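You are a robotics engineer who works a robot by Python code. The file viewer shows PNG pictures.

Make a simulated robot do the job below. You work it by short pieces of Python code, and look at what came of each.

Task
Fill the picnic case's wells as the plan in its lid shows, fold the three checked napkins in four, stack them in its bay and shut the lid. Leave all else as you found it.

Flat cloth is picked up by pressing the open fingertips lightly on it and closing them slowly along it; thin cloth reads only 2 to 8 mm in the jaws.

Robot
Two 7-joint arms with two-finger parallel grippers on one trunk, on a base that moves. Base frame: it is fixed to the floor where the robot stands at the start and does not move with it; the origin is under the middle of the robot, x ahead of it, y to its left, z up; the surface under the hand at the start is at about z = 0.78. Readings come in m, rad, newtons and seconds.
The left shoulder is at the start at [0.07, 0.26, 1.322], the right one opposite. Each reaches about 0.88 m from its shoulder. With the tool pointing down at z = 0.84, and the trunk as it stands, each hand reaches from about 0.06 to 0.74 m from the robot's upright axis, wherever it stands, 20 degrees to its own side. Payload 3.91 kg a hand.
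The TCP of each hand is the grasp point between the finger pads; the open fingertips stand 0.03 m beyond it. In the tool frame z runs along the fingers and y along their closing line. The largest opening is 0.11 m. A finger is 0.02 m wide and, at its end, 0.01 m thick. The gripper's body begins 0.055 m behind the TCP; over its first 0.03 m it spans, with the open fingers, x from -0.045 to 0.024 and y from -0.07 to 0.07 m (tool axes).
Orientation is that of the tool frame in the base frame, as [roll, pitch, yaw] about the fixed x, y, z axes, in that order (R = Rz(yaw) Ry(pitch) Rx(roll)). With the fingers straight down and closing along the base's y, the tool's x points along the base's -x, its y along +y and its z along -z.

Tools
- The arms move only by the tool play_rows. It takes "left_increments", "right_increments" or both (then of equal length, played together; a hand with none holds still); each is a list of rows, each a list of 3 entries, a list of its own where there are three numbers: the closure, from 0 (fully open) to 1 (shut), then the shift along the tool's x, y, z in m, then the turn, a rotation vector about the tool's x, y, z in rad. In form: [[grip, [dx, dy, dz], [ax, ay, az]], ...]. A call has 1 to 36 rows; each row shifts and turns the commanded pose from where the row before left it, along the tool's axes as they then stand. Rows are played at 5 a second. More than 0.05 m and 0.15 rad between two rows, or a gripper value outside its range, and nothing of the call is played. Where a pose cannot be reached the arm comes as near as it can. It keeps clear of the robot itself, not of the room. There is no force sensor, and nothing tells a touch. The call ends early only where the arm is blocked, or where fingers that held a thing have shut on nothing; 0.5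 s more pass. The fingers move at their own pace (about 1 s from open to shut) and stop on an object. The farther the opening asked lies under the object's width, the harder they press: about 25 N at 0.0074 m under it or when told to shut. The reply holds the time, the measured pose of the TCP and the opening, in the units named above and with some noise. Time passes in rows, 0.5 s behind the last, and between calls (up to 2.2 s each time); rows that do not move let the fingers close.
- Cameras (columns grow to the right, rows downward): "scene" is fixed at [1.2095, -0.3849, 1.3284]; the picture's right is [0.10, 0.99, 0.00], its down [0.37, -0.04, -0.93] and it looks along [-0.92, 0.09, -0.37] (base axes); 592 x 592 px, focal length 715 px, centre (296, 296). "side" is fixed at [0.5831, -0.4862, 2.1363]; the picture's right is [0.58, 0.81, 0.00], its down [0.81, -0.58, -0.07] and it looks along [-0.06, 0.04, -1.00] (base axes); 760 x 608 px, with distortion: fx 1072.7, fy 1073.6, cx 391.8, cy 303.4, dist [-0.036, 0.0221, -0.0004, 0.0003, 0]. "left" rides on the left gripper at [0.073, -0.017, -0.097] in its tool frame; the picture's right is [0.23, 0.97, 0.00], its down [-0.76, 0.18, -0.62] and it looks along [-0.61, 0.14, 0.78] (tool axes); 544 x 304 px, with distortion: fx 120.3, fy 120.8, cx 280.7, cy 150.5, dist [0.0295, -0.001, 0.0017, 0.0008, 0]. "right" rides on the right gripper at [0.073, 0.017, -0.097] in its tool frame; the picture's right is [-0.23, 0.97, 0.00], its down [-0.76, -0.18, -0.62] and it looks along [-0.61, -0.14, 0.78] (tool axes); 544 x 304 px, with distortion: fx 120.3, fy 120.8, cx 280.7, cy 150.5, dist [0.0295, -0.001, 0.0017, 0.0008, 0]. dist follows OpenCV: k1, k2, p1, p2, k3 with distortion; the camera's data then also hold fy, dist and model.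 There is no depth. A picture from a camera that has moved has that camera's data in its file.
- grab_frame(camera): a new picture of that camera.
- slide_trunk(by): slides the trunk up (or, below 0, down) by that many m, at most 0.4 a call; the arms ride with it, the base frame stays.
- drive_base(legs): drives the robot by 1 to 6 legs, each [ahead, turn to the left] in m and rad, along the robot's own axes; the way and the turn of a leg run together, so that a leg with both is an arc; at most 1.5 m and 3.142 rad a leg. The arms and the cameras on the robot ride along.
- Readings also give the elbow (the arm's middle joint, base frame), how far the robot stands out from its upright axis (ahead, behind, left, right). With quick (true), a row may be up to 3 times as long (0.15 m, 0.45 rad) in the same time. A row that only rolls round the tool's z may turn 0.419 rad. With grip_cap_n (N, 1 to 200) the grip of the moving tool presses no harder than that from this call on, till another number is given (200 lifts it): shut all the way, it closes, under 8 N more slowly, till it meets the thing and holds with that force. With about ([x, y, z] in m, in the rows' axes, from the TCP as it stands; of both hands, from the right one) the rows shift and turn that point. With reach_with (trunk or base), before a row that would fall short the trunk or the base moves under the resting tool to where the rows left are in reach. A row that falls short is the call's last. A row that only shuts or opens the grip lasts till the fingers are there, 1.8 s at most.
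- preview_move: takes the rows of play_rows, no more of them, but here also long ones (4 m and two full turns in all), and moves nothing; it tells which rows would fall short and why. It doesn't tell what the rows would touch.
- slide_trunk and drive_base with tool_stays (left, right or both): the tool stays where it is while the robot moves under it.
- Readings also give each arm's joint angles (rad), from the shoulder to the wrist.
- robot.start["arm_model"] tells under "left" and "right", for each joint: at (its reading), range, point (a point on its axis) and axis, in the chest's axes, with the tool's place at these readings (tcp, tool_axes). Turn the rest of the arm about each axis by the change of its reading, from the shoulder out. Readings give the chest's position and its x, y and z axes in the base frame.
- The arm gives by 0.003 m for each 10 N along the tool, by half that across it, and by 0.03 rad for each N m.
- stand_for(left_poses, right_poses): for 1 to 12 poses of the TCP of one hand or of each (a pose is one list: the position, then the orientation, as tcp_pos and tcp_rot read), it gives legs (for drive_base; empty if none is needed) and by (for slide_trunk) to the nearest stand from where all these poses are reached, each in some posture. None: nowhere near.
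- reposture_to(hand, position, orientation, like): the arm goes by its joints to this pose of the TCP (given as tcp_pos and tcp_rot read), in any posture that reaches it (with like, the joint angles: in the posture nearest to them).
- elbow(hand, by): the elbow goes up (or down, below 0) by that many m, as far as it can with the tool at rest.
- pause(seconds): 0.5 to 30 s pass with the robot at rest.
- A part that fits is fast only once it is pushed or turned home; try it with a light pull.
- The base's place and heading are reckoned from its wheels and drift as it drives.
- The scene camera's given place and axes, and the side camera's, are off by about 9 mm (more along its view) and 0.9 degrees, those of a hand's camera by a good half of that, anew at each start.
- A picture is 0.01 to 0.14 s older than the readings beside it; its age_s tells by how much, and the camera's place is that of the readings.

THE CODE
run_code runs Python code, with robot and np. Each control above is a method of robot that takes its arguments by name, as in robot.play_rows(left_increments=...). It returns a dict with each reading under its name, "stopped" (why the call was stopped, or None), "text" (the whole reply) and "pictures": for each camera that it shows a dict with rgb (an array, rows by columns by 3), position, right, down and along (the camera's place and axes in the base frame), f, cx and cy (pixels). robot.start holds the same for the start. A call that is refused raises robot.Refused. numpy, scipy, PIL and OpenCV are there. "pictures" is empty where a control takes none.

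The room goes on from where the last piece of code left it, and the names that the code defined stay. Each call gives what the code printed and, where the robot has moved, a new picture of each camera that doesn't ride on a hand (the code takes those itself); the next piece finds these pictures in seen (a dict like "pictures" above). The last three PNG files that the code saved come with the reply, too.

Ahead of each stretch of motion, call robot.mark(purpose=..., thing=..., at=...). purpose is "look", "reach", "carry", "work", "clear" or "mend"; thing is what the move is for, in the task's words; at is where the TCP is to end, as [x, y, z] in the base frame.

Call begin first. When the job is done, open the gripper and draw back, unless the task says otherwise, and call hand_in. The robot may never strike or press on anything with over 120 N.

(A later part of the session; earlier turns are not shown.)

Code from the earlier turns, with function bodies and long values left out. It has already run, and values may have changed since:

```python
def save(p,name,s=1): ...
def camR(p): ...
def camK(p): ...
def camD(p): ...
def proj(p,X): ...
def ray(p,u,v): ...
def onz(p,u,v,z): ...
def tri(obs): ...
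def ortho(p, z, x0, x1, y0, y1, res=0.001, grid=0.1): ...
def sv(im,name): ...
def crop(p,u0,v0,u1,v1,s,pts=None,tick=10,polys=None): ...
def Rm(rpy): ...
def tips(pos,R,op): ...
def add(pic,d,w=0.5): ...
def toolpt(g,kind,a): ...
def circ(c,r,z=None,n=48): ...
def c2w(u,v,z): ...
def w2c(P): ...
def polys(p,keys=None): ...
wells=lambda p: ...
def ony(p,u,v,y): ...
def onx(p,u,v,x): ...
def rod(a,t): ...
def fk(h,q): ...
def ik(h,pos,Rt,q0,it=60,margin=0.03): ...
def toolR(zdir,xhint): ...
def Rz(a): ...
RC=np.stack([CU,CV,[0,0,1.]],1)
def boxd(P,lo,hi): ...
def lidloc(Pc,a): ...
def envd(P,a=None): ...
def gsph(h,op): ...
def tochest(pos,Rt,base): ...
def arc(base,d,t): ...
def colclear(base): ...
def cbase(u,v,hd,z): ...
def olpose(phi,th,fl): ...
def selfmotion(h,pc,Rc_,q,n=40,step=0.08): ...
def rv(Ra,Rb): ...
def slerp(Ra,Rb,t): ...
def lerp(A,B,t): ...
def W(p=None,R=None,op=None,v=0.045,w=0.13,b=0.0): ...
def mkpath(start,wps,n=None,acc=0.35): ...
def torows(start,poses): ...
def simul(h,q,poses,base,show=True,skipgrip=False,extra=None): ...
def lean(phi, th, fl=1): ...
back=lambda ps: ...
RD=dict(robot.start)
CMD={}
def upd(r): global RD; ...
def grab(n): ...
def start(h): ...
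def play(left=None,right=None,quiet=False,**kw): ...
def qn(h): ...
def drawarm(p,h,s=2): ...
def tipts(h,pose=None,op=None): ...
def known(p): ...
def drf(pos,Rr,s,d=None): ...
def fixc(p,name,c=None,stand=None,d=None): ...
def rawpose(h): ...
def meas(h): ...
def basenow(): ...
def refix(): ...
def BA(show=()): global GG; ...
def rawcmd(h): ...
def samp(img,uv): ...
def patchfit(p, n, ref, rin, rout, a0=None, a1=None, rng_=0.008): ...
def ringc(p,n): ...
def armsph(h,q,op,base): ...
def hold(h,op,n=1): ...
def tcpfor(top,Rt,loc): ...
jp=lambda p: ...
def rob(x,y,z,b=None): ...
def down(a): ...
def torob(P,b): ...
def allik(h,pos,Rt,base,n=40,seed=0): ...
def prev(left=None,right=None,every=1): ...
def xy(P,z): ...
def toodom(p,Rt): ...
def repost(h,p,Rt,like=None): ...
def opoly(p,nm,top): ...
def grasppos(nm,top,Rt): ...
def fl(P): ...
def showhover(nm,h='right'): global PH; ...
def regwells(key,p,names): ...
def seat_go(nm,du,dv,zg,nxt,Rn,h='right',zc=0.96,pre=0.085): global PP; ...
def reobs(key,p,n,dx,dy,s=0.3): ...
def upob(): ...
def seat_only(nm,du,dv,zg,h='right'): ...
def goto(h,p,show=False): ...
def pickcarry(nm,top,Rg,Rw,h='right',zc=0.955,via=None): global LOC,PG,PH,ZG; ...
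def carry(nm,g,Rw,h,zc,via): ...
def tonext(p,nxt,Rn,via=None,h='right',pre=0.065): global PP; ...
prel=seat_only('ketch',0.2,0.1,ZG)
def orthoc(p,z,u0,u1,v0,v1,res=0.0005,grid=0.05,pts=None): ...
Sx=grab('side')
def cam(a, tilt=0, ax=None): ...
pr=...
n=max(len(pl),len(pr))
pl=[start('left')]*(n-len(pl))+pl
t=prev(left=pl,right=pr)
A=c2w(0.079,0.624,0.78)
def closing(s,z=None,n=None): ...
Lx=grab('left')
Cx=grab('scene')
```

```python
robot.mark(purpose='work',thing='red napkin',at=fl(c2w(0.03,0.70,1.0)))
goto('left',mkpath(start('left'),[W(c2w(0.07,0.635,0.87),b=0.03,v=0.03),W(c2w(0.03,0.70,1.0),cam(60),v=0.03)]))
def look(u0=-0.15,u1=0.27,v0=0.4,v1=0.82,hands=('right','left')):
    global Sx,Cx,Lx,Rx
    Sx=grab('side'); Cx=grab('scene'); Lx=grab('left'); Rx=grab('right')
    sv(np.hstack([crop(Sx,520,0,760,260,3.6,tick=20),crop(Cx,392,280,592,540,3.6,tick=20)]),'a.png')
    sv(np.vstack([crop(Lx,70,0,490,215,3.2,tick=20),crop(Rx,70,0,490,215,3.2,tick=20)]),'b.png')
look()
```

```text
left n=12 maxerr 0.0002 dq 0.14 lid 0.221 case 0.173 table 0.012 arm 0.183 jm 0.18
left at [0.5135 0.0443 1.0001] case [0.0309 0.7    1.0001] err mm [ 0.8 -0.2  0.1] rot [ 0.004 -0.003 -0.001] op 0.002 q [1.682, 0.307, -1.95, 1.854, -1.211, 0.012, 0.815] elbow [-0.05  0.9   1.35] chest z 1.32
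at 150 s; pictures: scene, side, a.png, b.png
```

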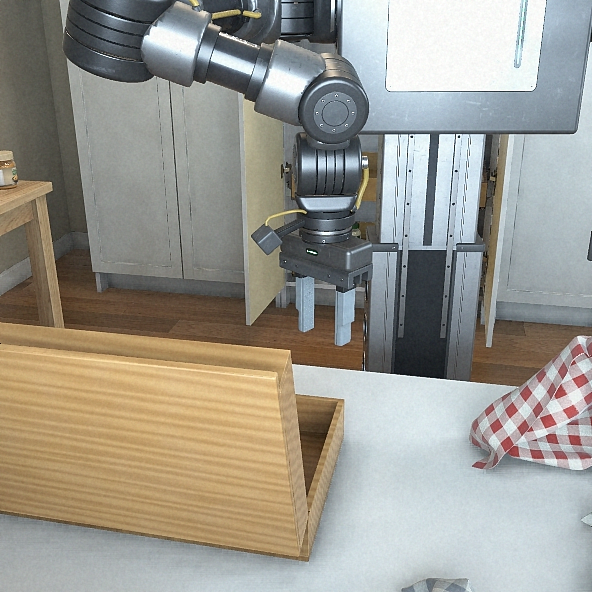

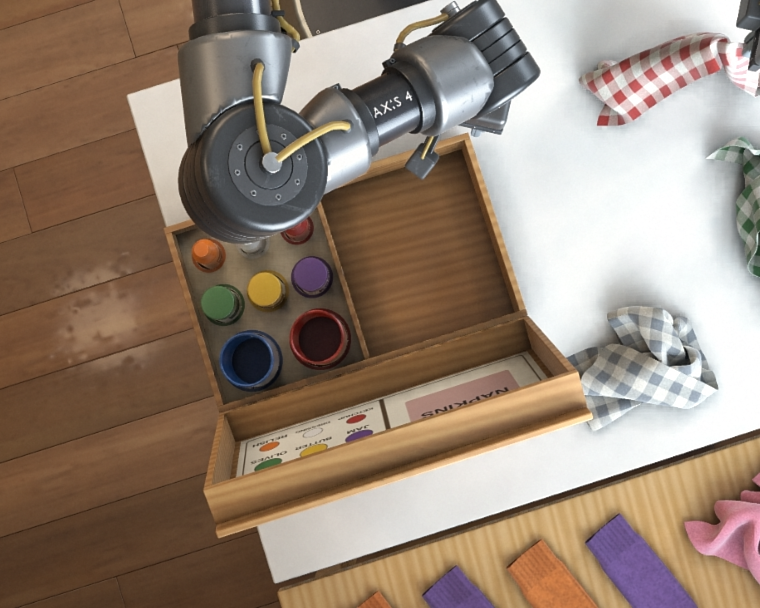

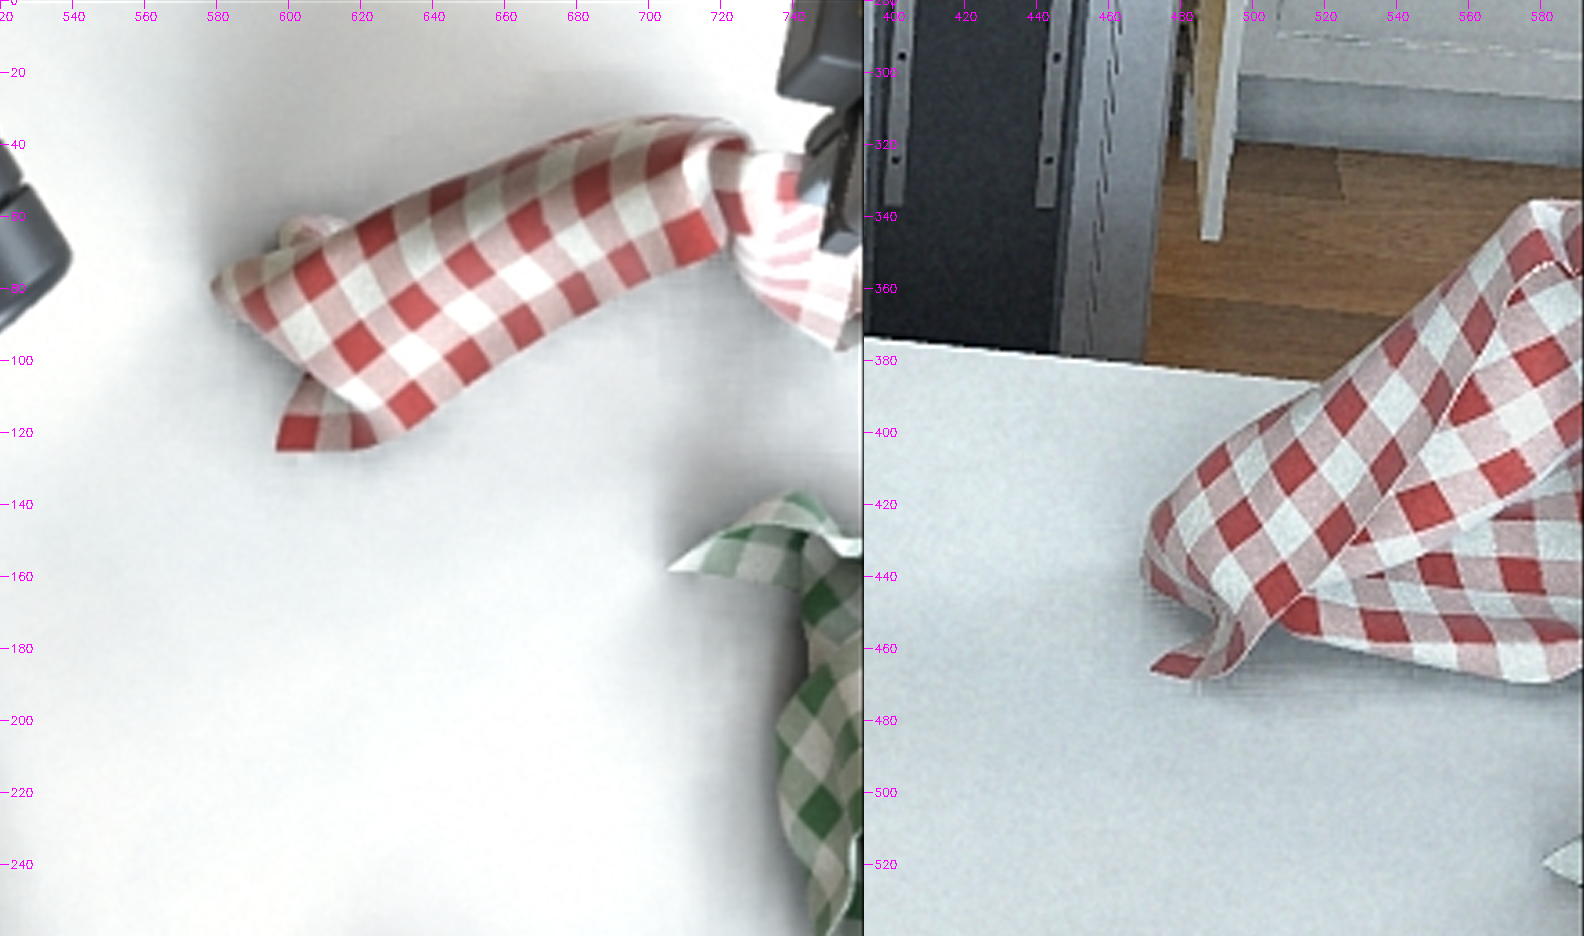

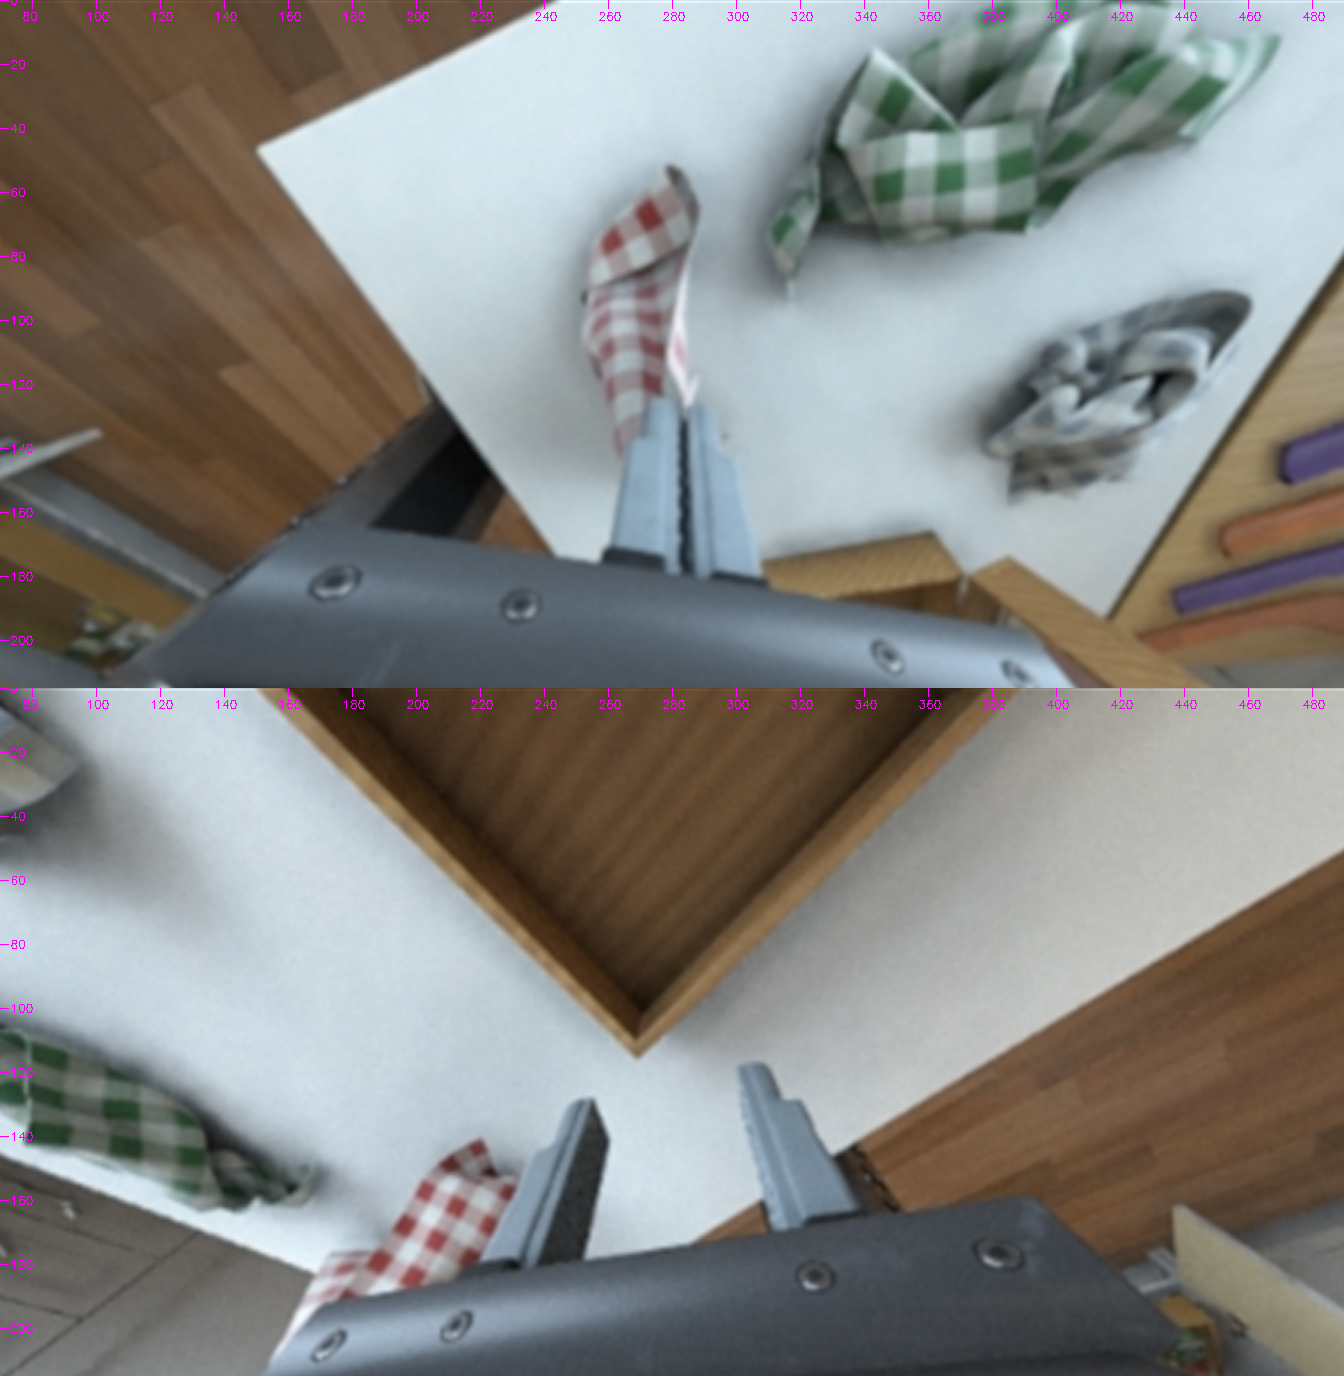

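```python
sv(np.hstack([crop(Lx,250,95,320,185,10),crop(Sx,690,10,760,100,10,pts=proj(Sx,tipts('left')))]),'a.png')
def T(*o):
    X,e=tri(o); print(np.round(w2c(X),4),[list(x) for x in np.round(e,1).tolist()]); return X
Bc=T((Sx,596.3,125.3),(Cx,471.3,466.2))
T((Sx,602,119.8),(Cx,479,464.6)); T((Sx,622,121),(Cx,491,461)); T((Sx,634.5,111),(Cx,507,443))
sv(orthoc(Sx,0.781,-0.1,0.14,0.48,0.78,res=0.0003),'b.png')
```

```text
[0.0282 0.5555 0.7799] [[0.2, -0.1], [-0.2, 0.0]]
[0.0237 0.5647 0.7806] [[0.3, -0.2], [-0.4, 0.1]]
[0.0363 0.5806 0.7979] [[-2.0, 1.0], [2.3, -0.4]]
[0.0329 0.5948 0.8235] [[-0.3, 0.1], [0.3, -0.1]]
at 150 s; pictures: a.png, b.png
```

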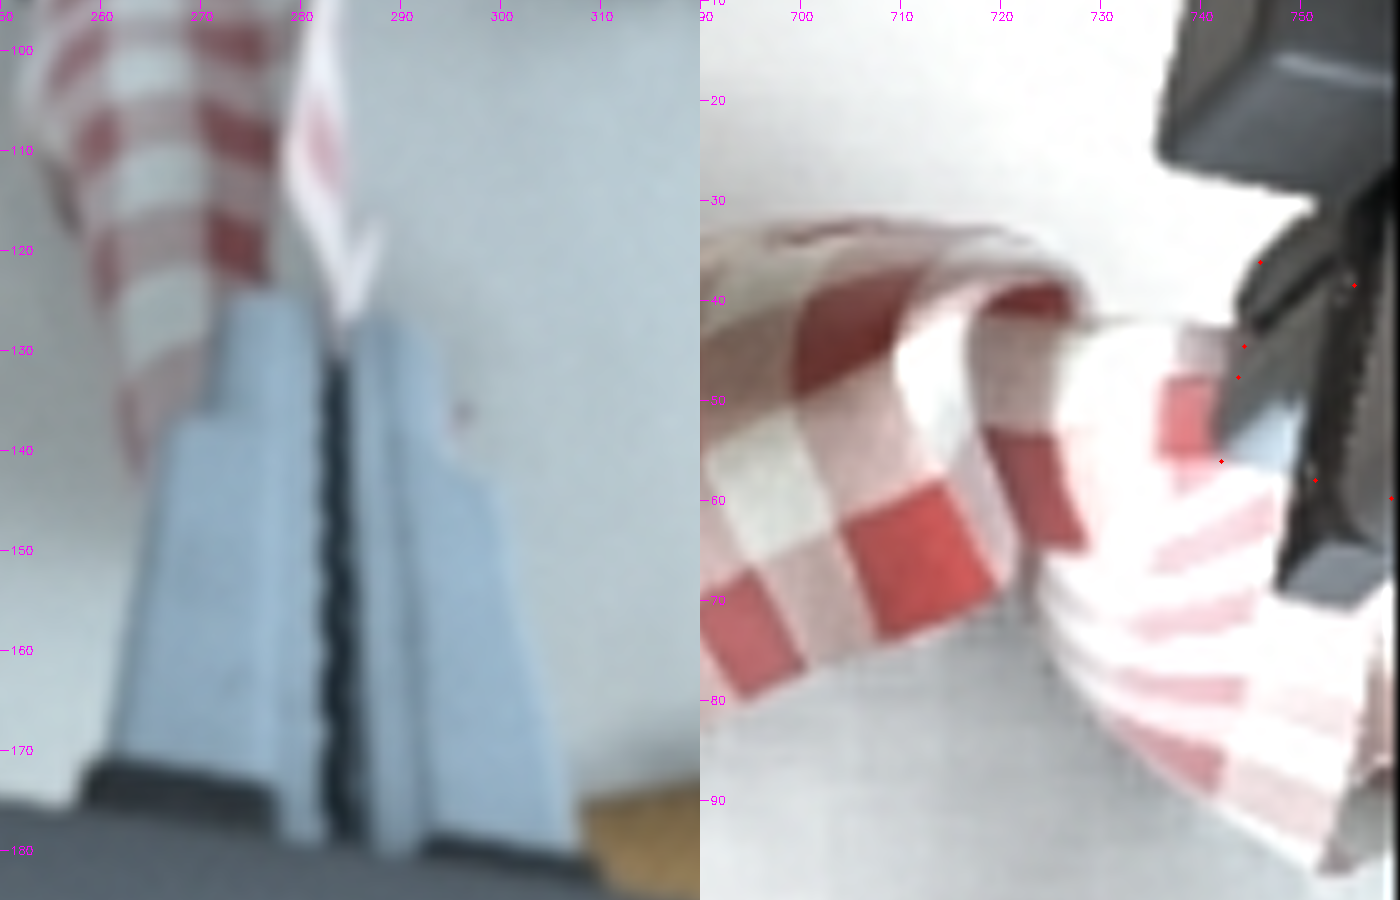

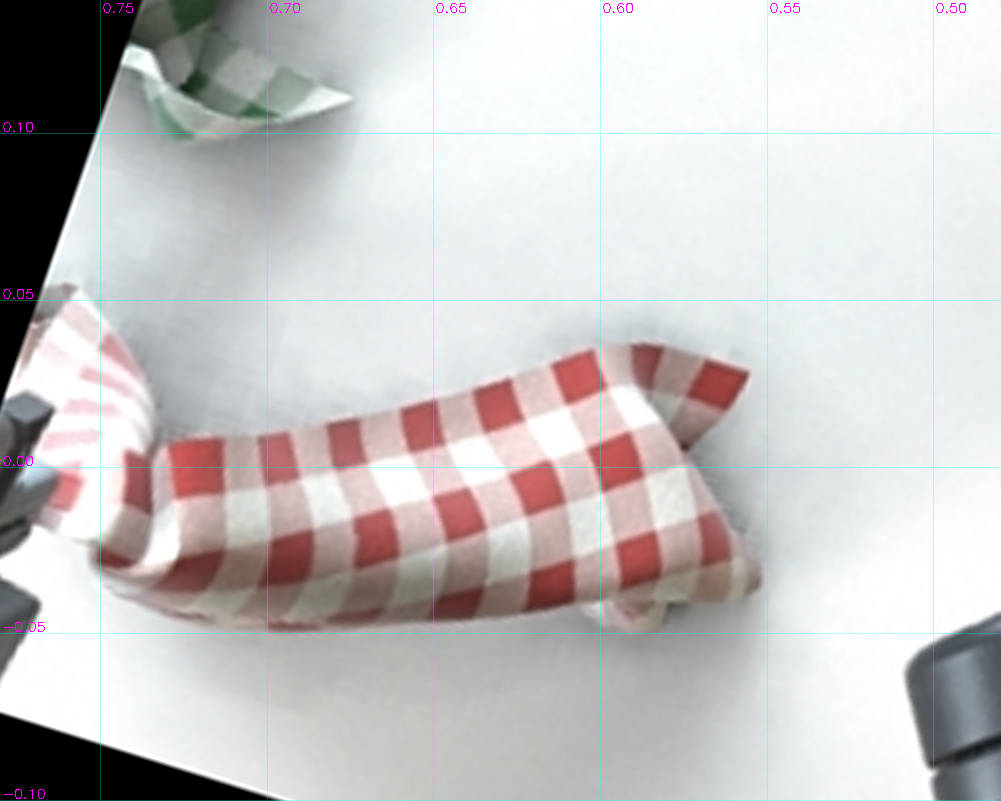

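```python
def tilt(Rt,phi,th):
    # lean a pose so that the wrist goes th deg toward case azimuth phi
    az=RC@[np.cos(np.radians(phi)),np.sin(np.radians(phi)),0]; return rod(np.cross([0,0,1.],az),np.radians(th))@Rt
def trunk(by):
    old={h:CMD[h] for h in CMD}; z0=RD['chest position'][2]; r=upd(robot.slide_trunk(by=float(by)))
    for h in('left','right'):
        m=meas(h); CMD[h]=(m[0],m[1],old[h][2] if h in old else m[2])
    print('chest',RD['chest position'],RD['left_opening'],RD['right_opening'])
robot.mark(purpose='work',thing='red napkin',at=fl(c2w(0.03,0.63,1.215)))
if goto('left',mkpath(start('left'),[W(c2w(0.03,0.63,1.11),tilt(cam(60),170,25),v=0.03)])):
    trunk(0.105)
def look2():
    global Sx,Cx,Lx,Rx
    Sx=grab('side'); Cx=grab('scene'); Lx=grab('left'); Rx=grab('right')
    sv(np.hstack([crop(Sx,540,0,760,300,3.2,tick=20),crop(Cx,412,140,592,500,2.6667,tick=20)[:960]]),'a.png')
    sv(np.vstack([crop(Lx,70,0,490,215,3.2,tick=20),crop(Rx,70,0,490,215,3.2,tick=20)]),'b.png')
look2()
```

```text
left n=6 maxerr 0.0000 dq 0.10 lid 0.337 case 0.324 table 0.199 arm 0.370 jm 0.20
left at [ 0.4917 -0.0217  1.1102] case [0.0307 0.6305 1.1102] err mm [0.8 0.2 0.2] rot [-0.002 -0.001 -0.004] op 0.002 q [1.929, 0.208, -1.878, 2.217, -1.199, -0.291, 1.274] elbow [-0.05  0.86  1.44] chest z 1.3194
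chest [0.0241, -0.0279, 1.4247] 0.002 0.0496
at 154 s; pictures: scene, side, a.png, b.png
```

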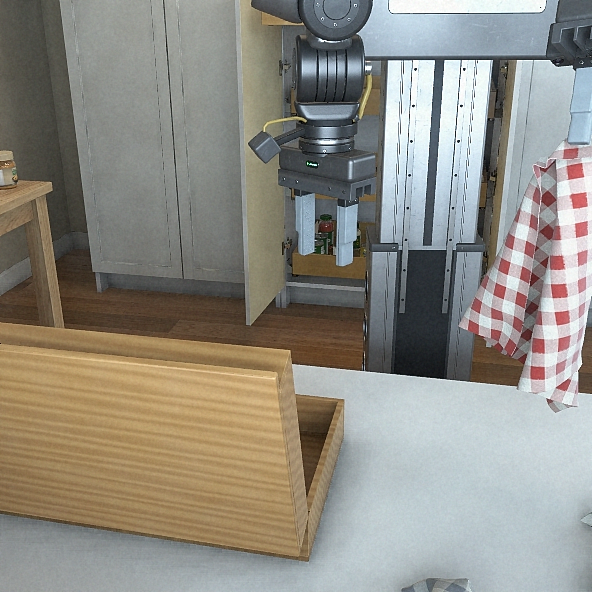

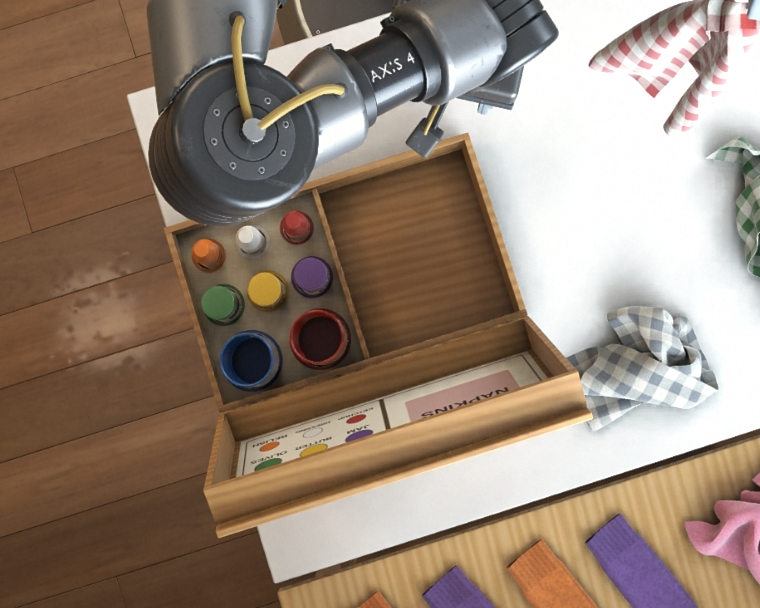

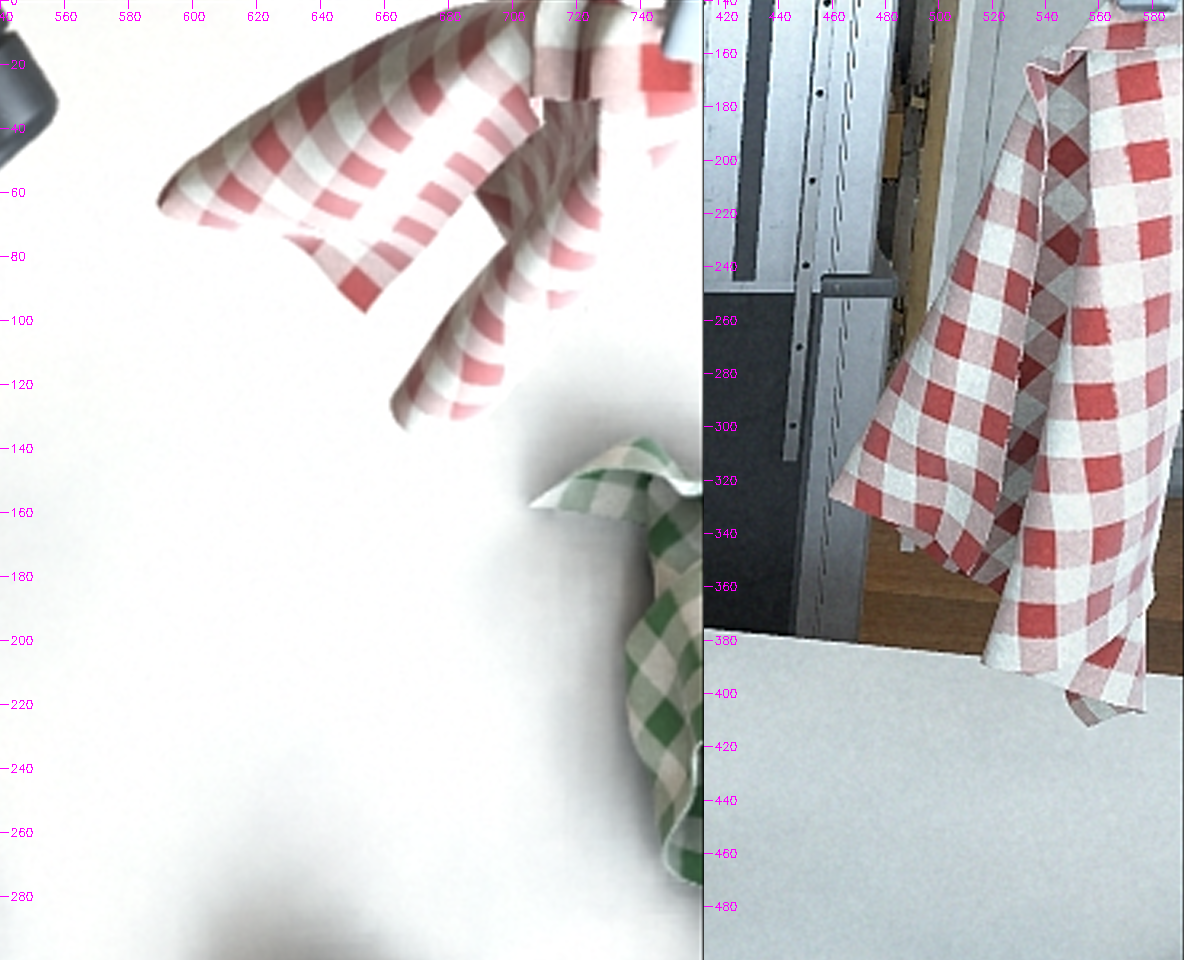

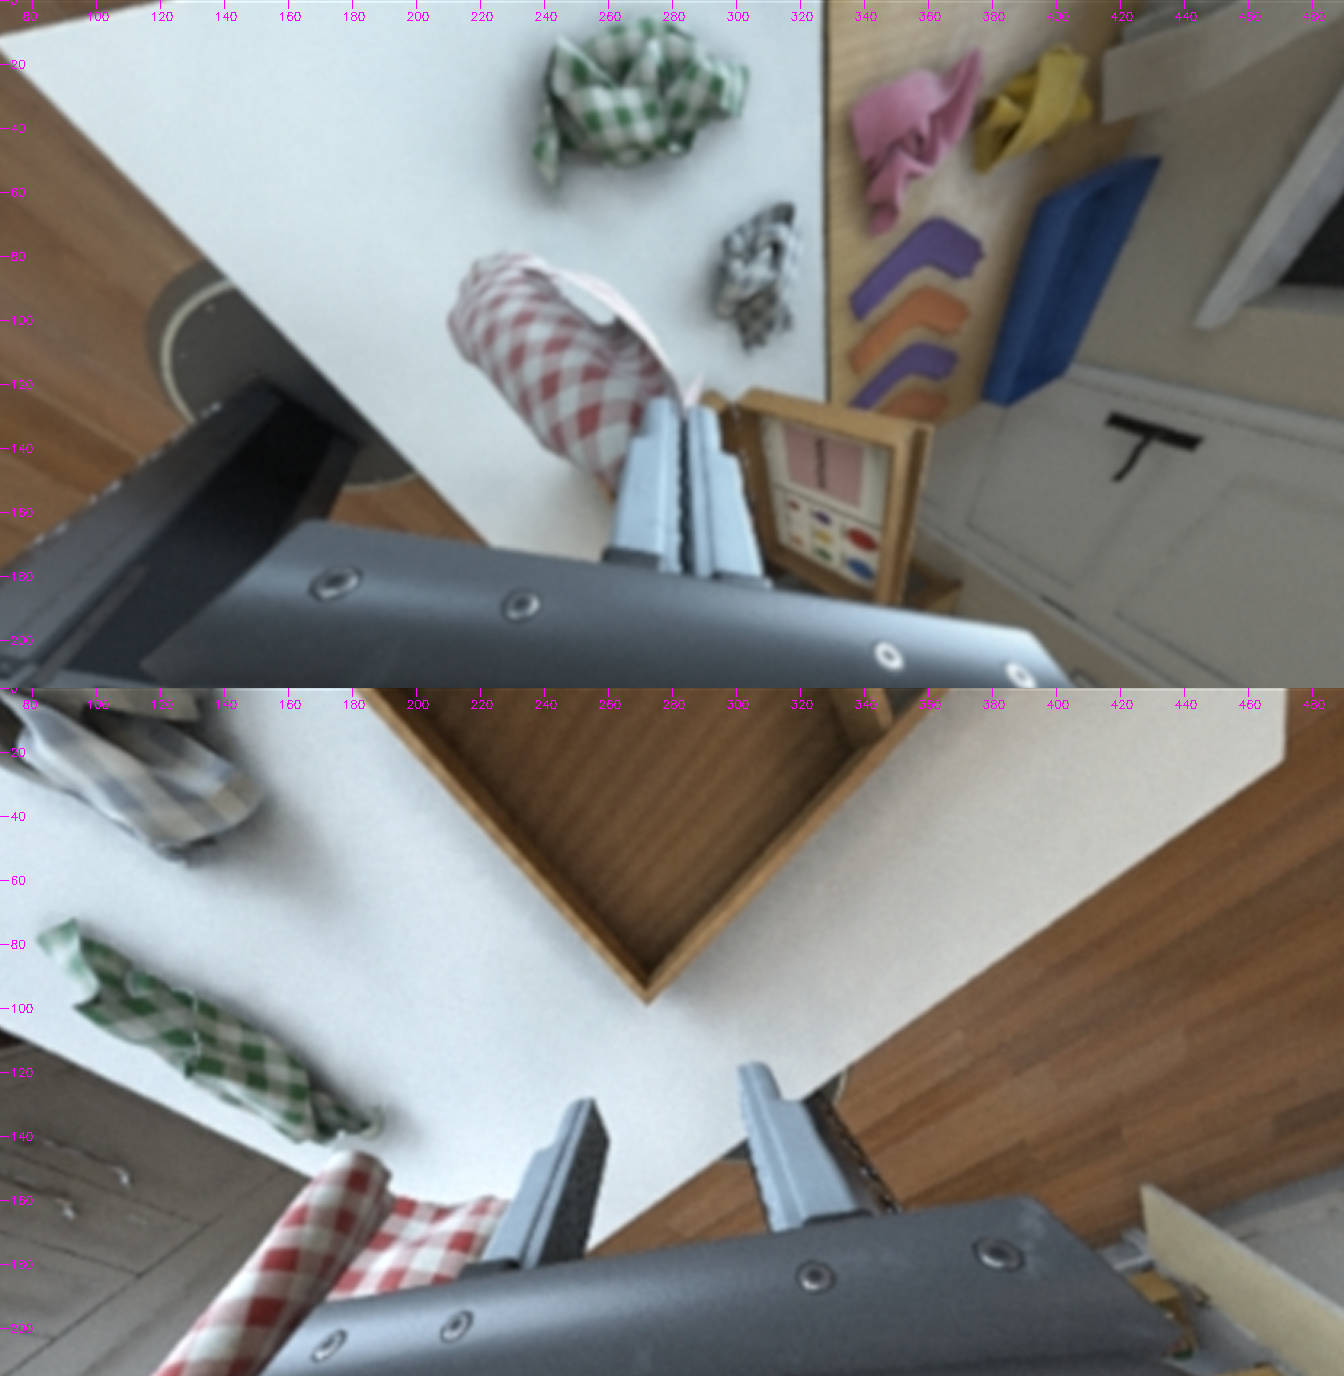

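```python
def epi(p,q,u,v,z0=0.78,z1=1.3): return proj(q,np.array([onz(p,u,v,z) for z in np.linspace(z0,z1,12)]))
sv(np.hstack([crop(Sx,580,10,730,140,6),crop(Cx,455,250,565,380,6,polys=[epi(Sx,Cx,654.3,97.5),epi(Sx,Cx,589,65),epi(Sx,Cx,667,134.5)])]),'a.png')
```

```text
at 154 s; pictures: a.png
```

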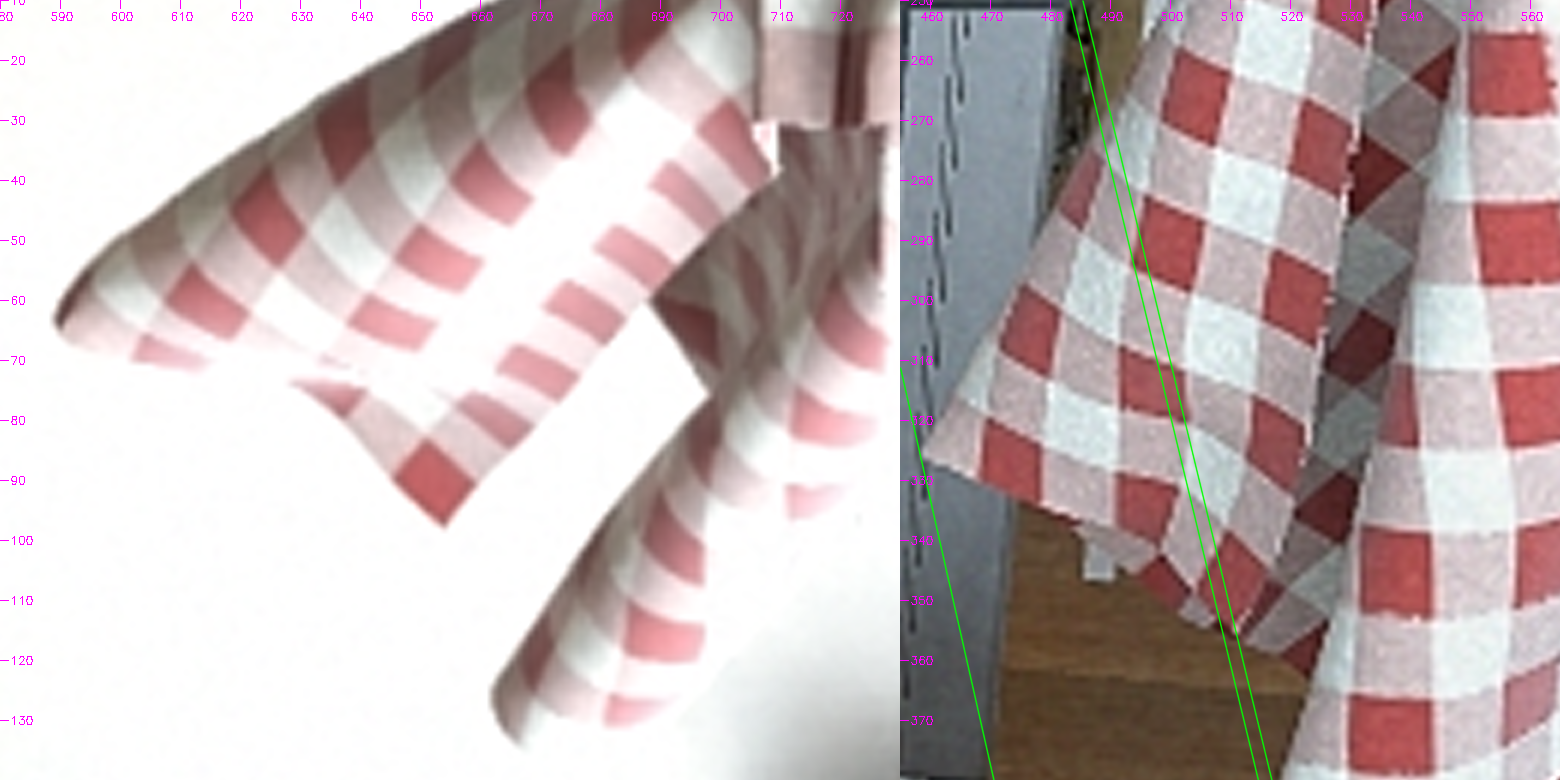

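```python
Bt=T((Sx,654.2,97.8),(Cx,511.3,355.6)); b00=T((Sx,652.3,90.3),(Cx,510.3,346.5)); b02=T((Sx,662.8,80),(Cx,517.7,324)); b04=T((Sx,669.2,72.3),(Cx,520.8,299)); b20=T((Sx,634.5,74),(Cx,496,333.7)); b22=T((Sx,645.7,63.7),(Cx,497,316)); b40=T((Sx,608,69),(Cx,473.5,327)); T((Sx,589,65),(Cx,458.3,326))
print('other cone'); T((Sx,667,134.5),(Cx,518,389)); T((Sx,690.5,116.5),(Cx,537,346)); T((Sx,685.5,128),(Cx,536,372))
def unit(x): return np.array(x,float)/np.linalg.norm(x)
e1=unit(b02-b00); e2=unit(b20-b00); nrm=unit(np.cross(e1,e2)); print(RC.T@e1,RC.T@e2,RC.T@nrm,np.linalg.norm(b02-b00),np.linalg.norm(b20-b00))
m=meas('left'); print(w2c(m[0]+0.03*m[1][:,2]))
```

```text
[0.047  0.5851 0.9488] [[0.2, -0.1], [-0.2, 0.0]]
[0.0397 0.5835 0.9566] [[0.3, -0.1], [-0.3, 0.1]]
[0.0376 0.589  0.9845] [[0.0, -0.0], [-0.0, 0.0]]
[0.0377 0.5887 1.015 ] [[0.3, -0.1], [-0.3, 0.1]]
[0.0171 0.5686 0.9608] [[-0.2, 0.1], [0.2, -0.0]]
[0.0154 0.572  0.9842] [[-4.2, 1.9], [4.2, -1.0]]
[0.0027 0.5427 0.9603] [[0.1, -0.0], [-0.1, 0.0]]
[-0.0093  0.5254  0.9545] [[-0.0, 0.0], [0.0, -0.0]]
other cone
[0.0881 0.5918 0.9294] [[0.5, -0.2], [-0.6, 0.1]]
[0.0845 0.6061 0.9815] [[0.2, -0.1], [-0.3, 0.1]]
[0.0908 0.607  0.9534] [[1.0, -0.4], [-1.1, 0.2]]
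[-0.07377159  0.19390104  0.9782434 ] [-0.82487278 -0.54399618  0.15379547] [ 0.56515496 -0.80007279  0.20120486] 0.028534897864336477 0.02740505214064534
[0.04297125 0.62725036 1.18690991]
at 154 s; pictures: none, as the robot has not moved
```

```python
def aim(az,el,roll=0):
    # fingers toward case azimuth az, el deg above level; camera on top, then rolled about the fingers
    a,e=np.radians(az),np.radians(el); z=RC@[np.cos(a)*np.cos(e),np.sin(a)*np.cos(e),np.sin(e)]
    return toolR(z,[0,0,1.])@Rz(np.radians(roll))
b=basenow(); tipB=Bt+0.014*e1-0.007*e2
for dz in (0,0.08,0.14):
  for zt in (1.425,1.32):
    for el in (25,35,50):
        Rt=aim(42,el); g=tipB-0.03*Rt[:,2]+[0,0,dz]; s=allik('right',g,Rt,(*b[:3],zt),14); o=[]
        for m_,q in s[:2]:
            P,r_=armsph('right',q,0.035,(*b[:3],zt)); o.append((round(float(m_),2),np.round(q,1).tolist(),round(float((envd(P)-r_[:,None]).min()),3)))
        print(dz,zt,el,o)
```

```text
0 1.425 25 [(0.19, [0.1, -0.0, -0.9, 1.0, 0.5, 0.9, -2.8], 0.034), (0.13, [-0.0, -0.1, -0.4, 1.0, -0.3, 0.9, 2.9], 0.035)]
0 1.425 35 [(0.18, [0.2, -0.2, -0.7, 0.5, 0.7, 1.4, -2.6], -0.003), (0.18, [0.2, -0.1, -0.5, 0.6, -0.3, 1.3, 2.8], 0.001)]
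0 1.425 50 []
0 1.32 25 [(0.1, [0.1, 0.2, -1.0, 1.5, 0.6, 0.5, -2.9], 0.017), (0.06, [-0.2, -0.1, -0.4, 1.5, -0.3, 0.6, 2.9], 0.02)]
0 1.32 35 [(0.11, [0.1, 0.1, -0.9, 1.3, 0.5, 0.8, -2.9], -0.006), (0.08, [-0.1, -0.1, -0.4, 1.3, -0.3, 0.9, 2.9], -0.004)]
0 1.32 50 [(0.22, [0.2, -0.2, -0.8, 0.8, 0.9, 1.3, -2.4], -0.046), (0.16, [0.1, -0.1, -0.5, 1.0, -0.3, 1.3, 2.8], -0.039)]
0.08 1.425 25 [(0.1, [0.0, 0.1, -0.9, 1.4, 0.5, 0.6, -2.9], 0.101), (0.07, [-0.1, -0.1, -0.4, 1.4, -0.3, 0.6, 2.9], 0.092)]
0.08 1.425 35 [(0.18, [0.1, 0.0, -0.9, 1.2, 0.6, 0.9, -2.8], 0.076), (0.11, [-0.0, -0.1, -0.4, 1.2, -0.3, 0.9, 2.9], 0.067)]
0.08 1.425 50 [(0.19, [0.2, -0.1, -0.5, 0.8, -0.3, 1.4, 2.8], 0.04), (0.15, [0.2, -0.2, -0.6, 0.8, 0.4, 1.4, -2.8], 0.041)]
0.08 1.32 25 [(0.08, [0.6, 0.3, -1.9, 1.7, 1.4, 0.0, -2.7], 0.063), (0.06, [0.2, 0.3, -1.2, 1.8, 0.7, 0.2, -2.9], 0.076)]
0.08 1.32 35 [(0.07, [0.1, 0.2, -1.0, 1.6, 0.6, 0.5, -2.9], 0.052), (0.04, [0.5, 0.2, -1.8, 1.5, 1.4, 0.2, -2.6], 0.032)]
0.08 1.32 50 [(0.22, [0.2, 0.0, -1.0, 1.3, 0.7, 1.0, -2.8], 0.019), (0.09, [0.1, 0.0, -0.8, 1.4, 0.5, 1.0, -2.9], 0.023)]
0.14 1.425 25 [(0.09, [0.1, 0.2, -1.1, 1.6, 0.6, 0.4, -2.9], 0.147), (0.05, [0.6, 0.2, -1.9, 1.5, 1.4, 0.1, -2.6], 0.128)]
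0.14 1.425 35 [(0.07, [0.1, 0.1, -0.9, 1.5, 0.5, 0.7, -2.9], 0.12), (0.06, [-0.1, -0.1, -0.4, 1.5, -0.3, 0.7, 2.9], 0.112)]
0.14 1.425 50 [(0.35, [0.2, -0.1, -1.0, 1.1, 0.9, 1.1, -2.6], 0.089), (0.13, [0.1, -0.1, -0.8, 1.2, 0.5, 1.2, -2.9], 0.089)]
0.14 1.32 25 [(0.11, [0.7, 0.3, -1.9, 1.9, 1.4, -0.1, -2.9], 0.117), (0.09, [0.6, 0.3, -1.8, 1.9, 1.3, -0.1, -2.9], 0.118)]
0.14 1.32 35 [(0.15, [0.6, 0.3, -1.7, 1.8, 1.3, 0.2, -2.8], 0.087), (0.1, [0.6, 0.3, -1.8, 1.7, 1.4, 0.1, -2.8], 0.086)]
0.14 1.32 50 [(0.09, [0.2, 0.1, -1.0, 1.6, 0.6, 0.8, -2.9], 0.066), (0.08, [0.2, 0.1, -1.0, 1.6, 0.6, 0.8, -2.9], 0.066)]
at 154 s; pictures: none, as the robot has not moved
```

```python
for dz in (0.0,0.06):
  for az,el in ((42,32),(70,32),(95,32)):
    Rt=aim(az,el,180); g=tipB-0.03*Rt[:,2]+[0,0,dz]; pre=g-0.03*Rt[:,2]-[0,0,0.045]
    mid=g-0.12*unit([*Rt[:2,2],0])-[0,0,0.04]
    p=mkpath(start('right'),[W(mid,slerp(start('right')[1],Rt,0.8),0.035,b=0.05),W(pre,Rt),W(g)])
    print(dz,az,el,round(np.degrees(np.linalg.norm(rv(start('right')[1],Rt))))); q=simul('right',qn('right'),p,b,show=False); print('   ',np.round(q,2),prev(right=p,every=1 if len(p)<=36 else 2))
for dz in (0.06,0.1):
    s=start('left'); print(dz,prev(left=mkpath(s,[W(s[0]+[0,0,dz])])))
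```

```text
0.0 42 32 147
right n=24 maxerr 0.0015 dq 0.74 lid 0.218 case 0.032 table -0.035 arm -0.039 jm 0.15
    [ 0.09 -0.1  -0.55  0.81 -0.03  1.2  -0.07] right hand would fall short: row 21 (row 21: the arm would meet the robot's body; short by 0.018 m and 0.087 rad; another posture of the arm reaches the last pose; with reach_with the robot looks for a place from which the rows are in reach)
0.0 70 32 137
right n=23 maxerr 0.0234 dq 0.39 lid 0.160 case -0.030 table -0.026 arm -0.049 jm 0.15
    [ 0.3   0.05 -0.88  0.68 -0.02  1.32  0.3 ] right hand would fall short: row 20 (row 20: the arm is stretched; short by 0.016 m and 0.07 rad; another posture of the arm reaches the last pose; with reach_with the robot looks for a place from which the rows are in reach)
0.0 95 32 129
right n=22 maxerr 0.0497 dq 0.39 lid 0.086 case -0.036 table 0.003 arm -0.057 jm 0.26
    [ 0.54 -0.01 -1.18  0.3   0.    1.66  0.59] right hand would fall short: row 17, 18, 19 (row 17: the arm is stretched; short by 0.019 m and 0.105 rad; the last pose is in reach with the trunk moved by -0.1 m; with reach_with the robot looks for a place from which the rows are in reach)
0.06 42 32 147
right n=24 maxerr 0.0002 dq 0.26 lid 0.231 case 0.063 table 0.024 arm 0.007 jm 0.25
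    [ 0.17  0.04 -1.16  1.03  0.97  0.81  0.62] every row is in reach
0.06 70 32 137
right n=23 maxerr 0.0001 dq 0.21 lid 0.171 case -0.000 table 0.024 arm -0.027 jm 0.26
    [ 0.29  0.2  -1.14  1.06  0.5   1.02  0.69] every row is in reach
0.06 95 32 129
right n=22 maxerr 0.0046 dq 0.38 lid 0.105 case -0.002 table 0.028 arm -0.046 jm 0.15
    [ 0.5   0.19 -1.14  0.82 -0.07  1.37  0.58] right hand would fall short: row 19 (row 19: the arm is stretched; short by 0.007 m and 0.035 rad; another posture of the arm reaches the last pose; with reach_with the robot looks for a place from which the rows are in reach)
0.06 every row is in reach
0.1 every row is in reach
at 156 s; pictures: scene, side
```

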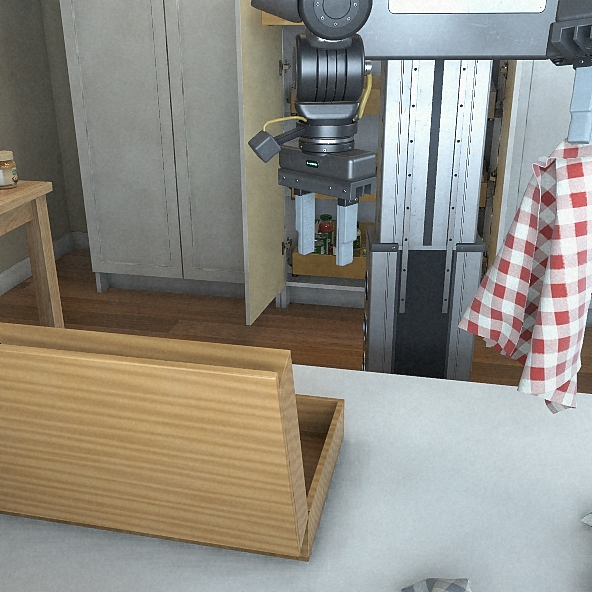

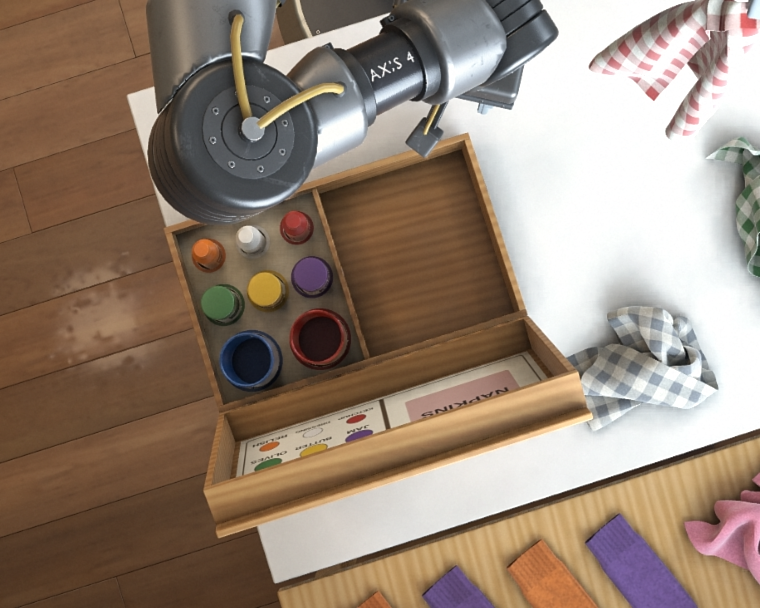

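```python
def both(pl,pr,delay_l=0,delay_r=0,check=True,**kw):
    pl=[start('left')]*delay_l+list(pl); pr=[start('right')]*delay_r+list(pr); n=max(len(pl),len(pr))
    pl+=[pl[-1]]*(n-len(pl)); pr+=[pr[-1]]*(n-len(pr))
    if check:
        simul('left',qn('left'),pl,basenow(),show=False); simul('right',qn('right'),pr,basenow(),show=False)
        t=prev(left=pl,right=pr,every=int(np.ceil(n/36)))
        if 'every' not in t: print(t); return None
    return play(left=pl,right=pr,**kw)
dz=0.10; Rt=aim(42,35,180); g=tipB-0.03*Rt[:,2]+[0,0,dz]; pre=g-0.02*Rt[:,2]-[0,0,0.04]
mid=g-0.12*unit([*Rt[:2,2],0])-[0,0,0.05]
pr=mkpath(start('right'),[W(mid,slerp(start('right')[1],Rt,0.8),0.036,b=0.05),W(pre,Rt)])
s=start('left'); pl=mkpath(s,[W(s[0]+[0,0,dz],v=0.012)])
robot.mark(purpose='reach',thing='red napkin',at=fl(g))
if both(pl,pr):
    Sx=grab('side'); Cx=grab('scene'); Rx=grab('right'); Bp=Bt+[0,0,dz]
    def tripic(P,extra=()):
        ims=[]
        for p,w,s in((Sx,65,4),(Cx,65,4),(Rx if HH=='right' else Lx,52,5)):
            uv=proj(p,P); u0=int(uv[0]-w); v0=int(uv[1]-w*1.3); im=crop(p,u0,v0,u0+2*w,v0+2.6*w,s,pts=proj(p,np.vstack([[P],tipts(HH)[:8],*[[e] for e in extra]])),tick=20); ims.append(im[:672])
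        sv(np.hstack(ims),'a.png')
    HH='right'; tripic(Bp)
```

```text
left n=23 maxerr 0.0002 dq 0.03 lid 0.374 case 0.425 table 0.413 arm 0.496 jm 0.24
right n=23 maxerr 0.0002 dq 0.17 lid 0.237 case 0.074 table 0.067 arm 0.043 jm 0.25
left at [ 0.4907 -0.0228  1.315 ] case [0.0301 0.6291 1.315 ] err mm [-0.5 -0.2  0.9] rot [0. 0. 0.] op 0.002 q [2.122, 0.258, -1.737, 2.203, -1.243, -0.023, 1.257] elbow [-0.09  0.87  1.62] chest z 1.4256
right at [ 0.462  -0.0819  0.9941] case [0.0212 0.564  0.9941] err mm [-0.2 -0.2  1.3] rot [ 0.003 -0.003  0.006] op 0.0377 q [0.113, -0.016, -1.019, 0.944, 0.908, 1.0, 0.616] elbow [-0.24  0.28  1.05] chest z 1.4256
at 162 s; pictures: scene, side, a.png
```

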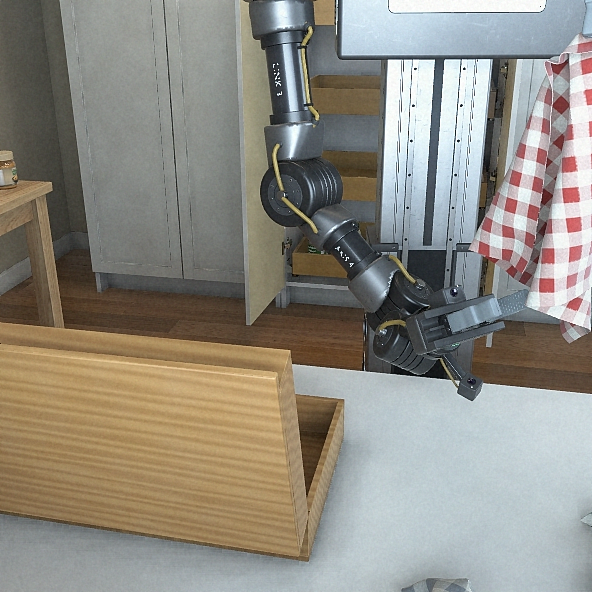

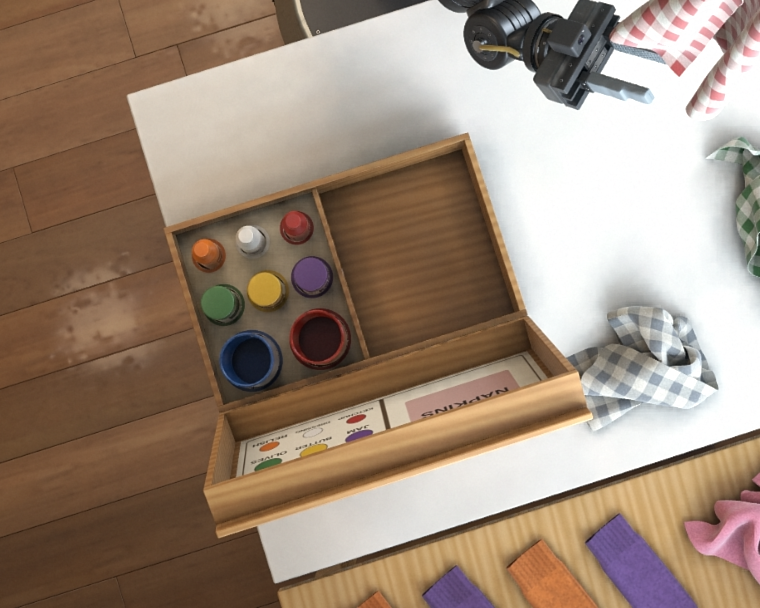

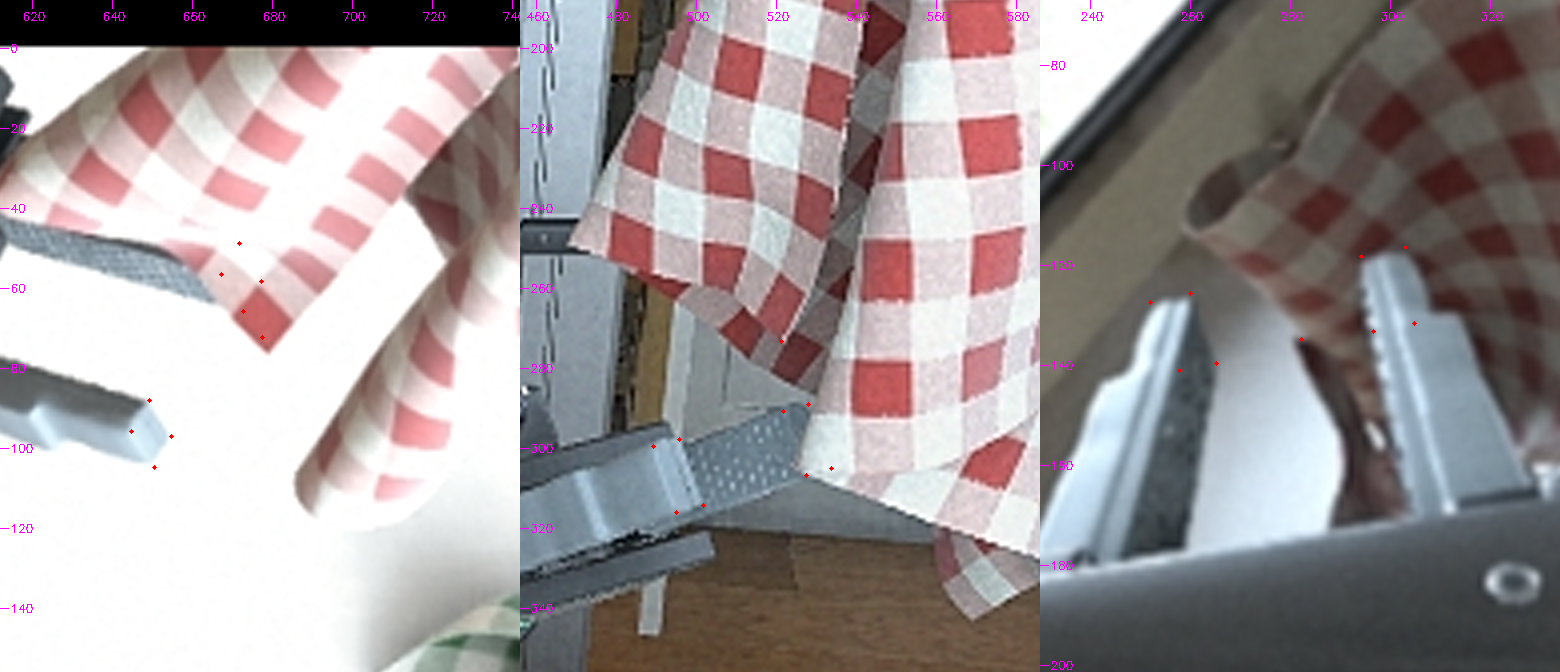

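```python
B2=T((Sx,679,76),(Cx,520.7,274.8)); g=B2+0.014*e1-0.007*e2-0.03*Rt[:,2]+0.002*Rt[:,1]
play(right=mkpath(start('right'),[W(g,v=0.015)]))
Sx=grab('side'); Cx=grab('scene'); Rx=grab('right'); tripic(B2)
```

```text
[0.0512 0.5849 1.0487] [[-0.5, 0.2], [0.5, -0.1]]
right at [ 0.4806 -0.075   1.0456] case [0.0367 0.5764 1.0456] err mm [ 0.3 -0.2  1.5] rot [ 0.005 -0.002  0.005] op 0.0377 q [0.187, 0.084, -1.185, 1.19, 0.942, 0.745, 0.545] elbow [-0.21  0.25  1.05] chest z 1.4249
at 165 s; pictures: scene, side, a.png
```

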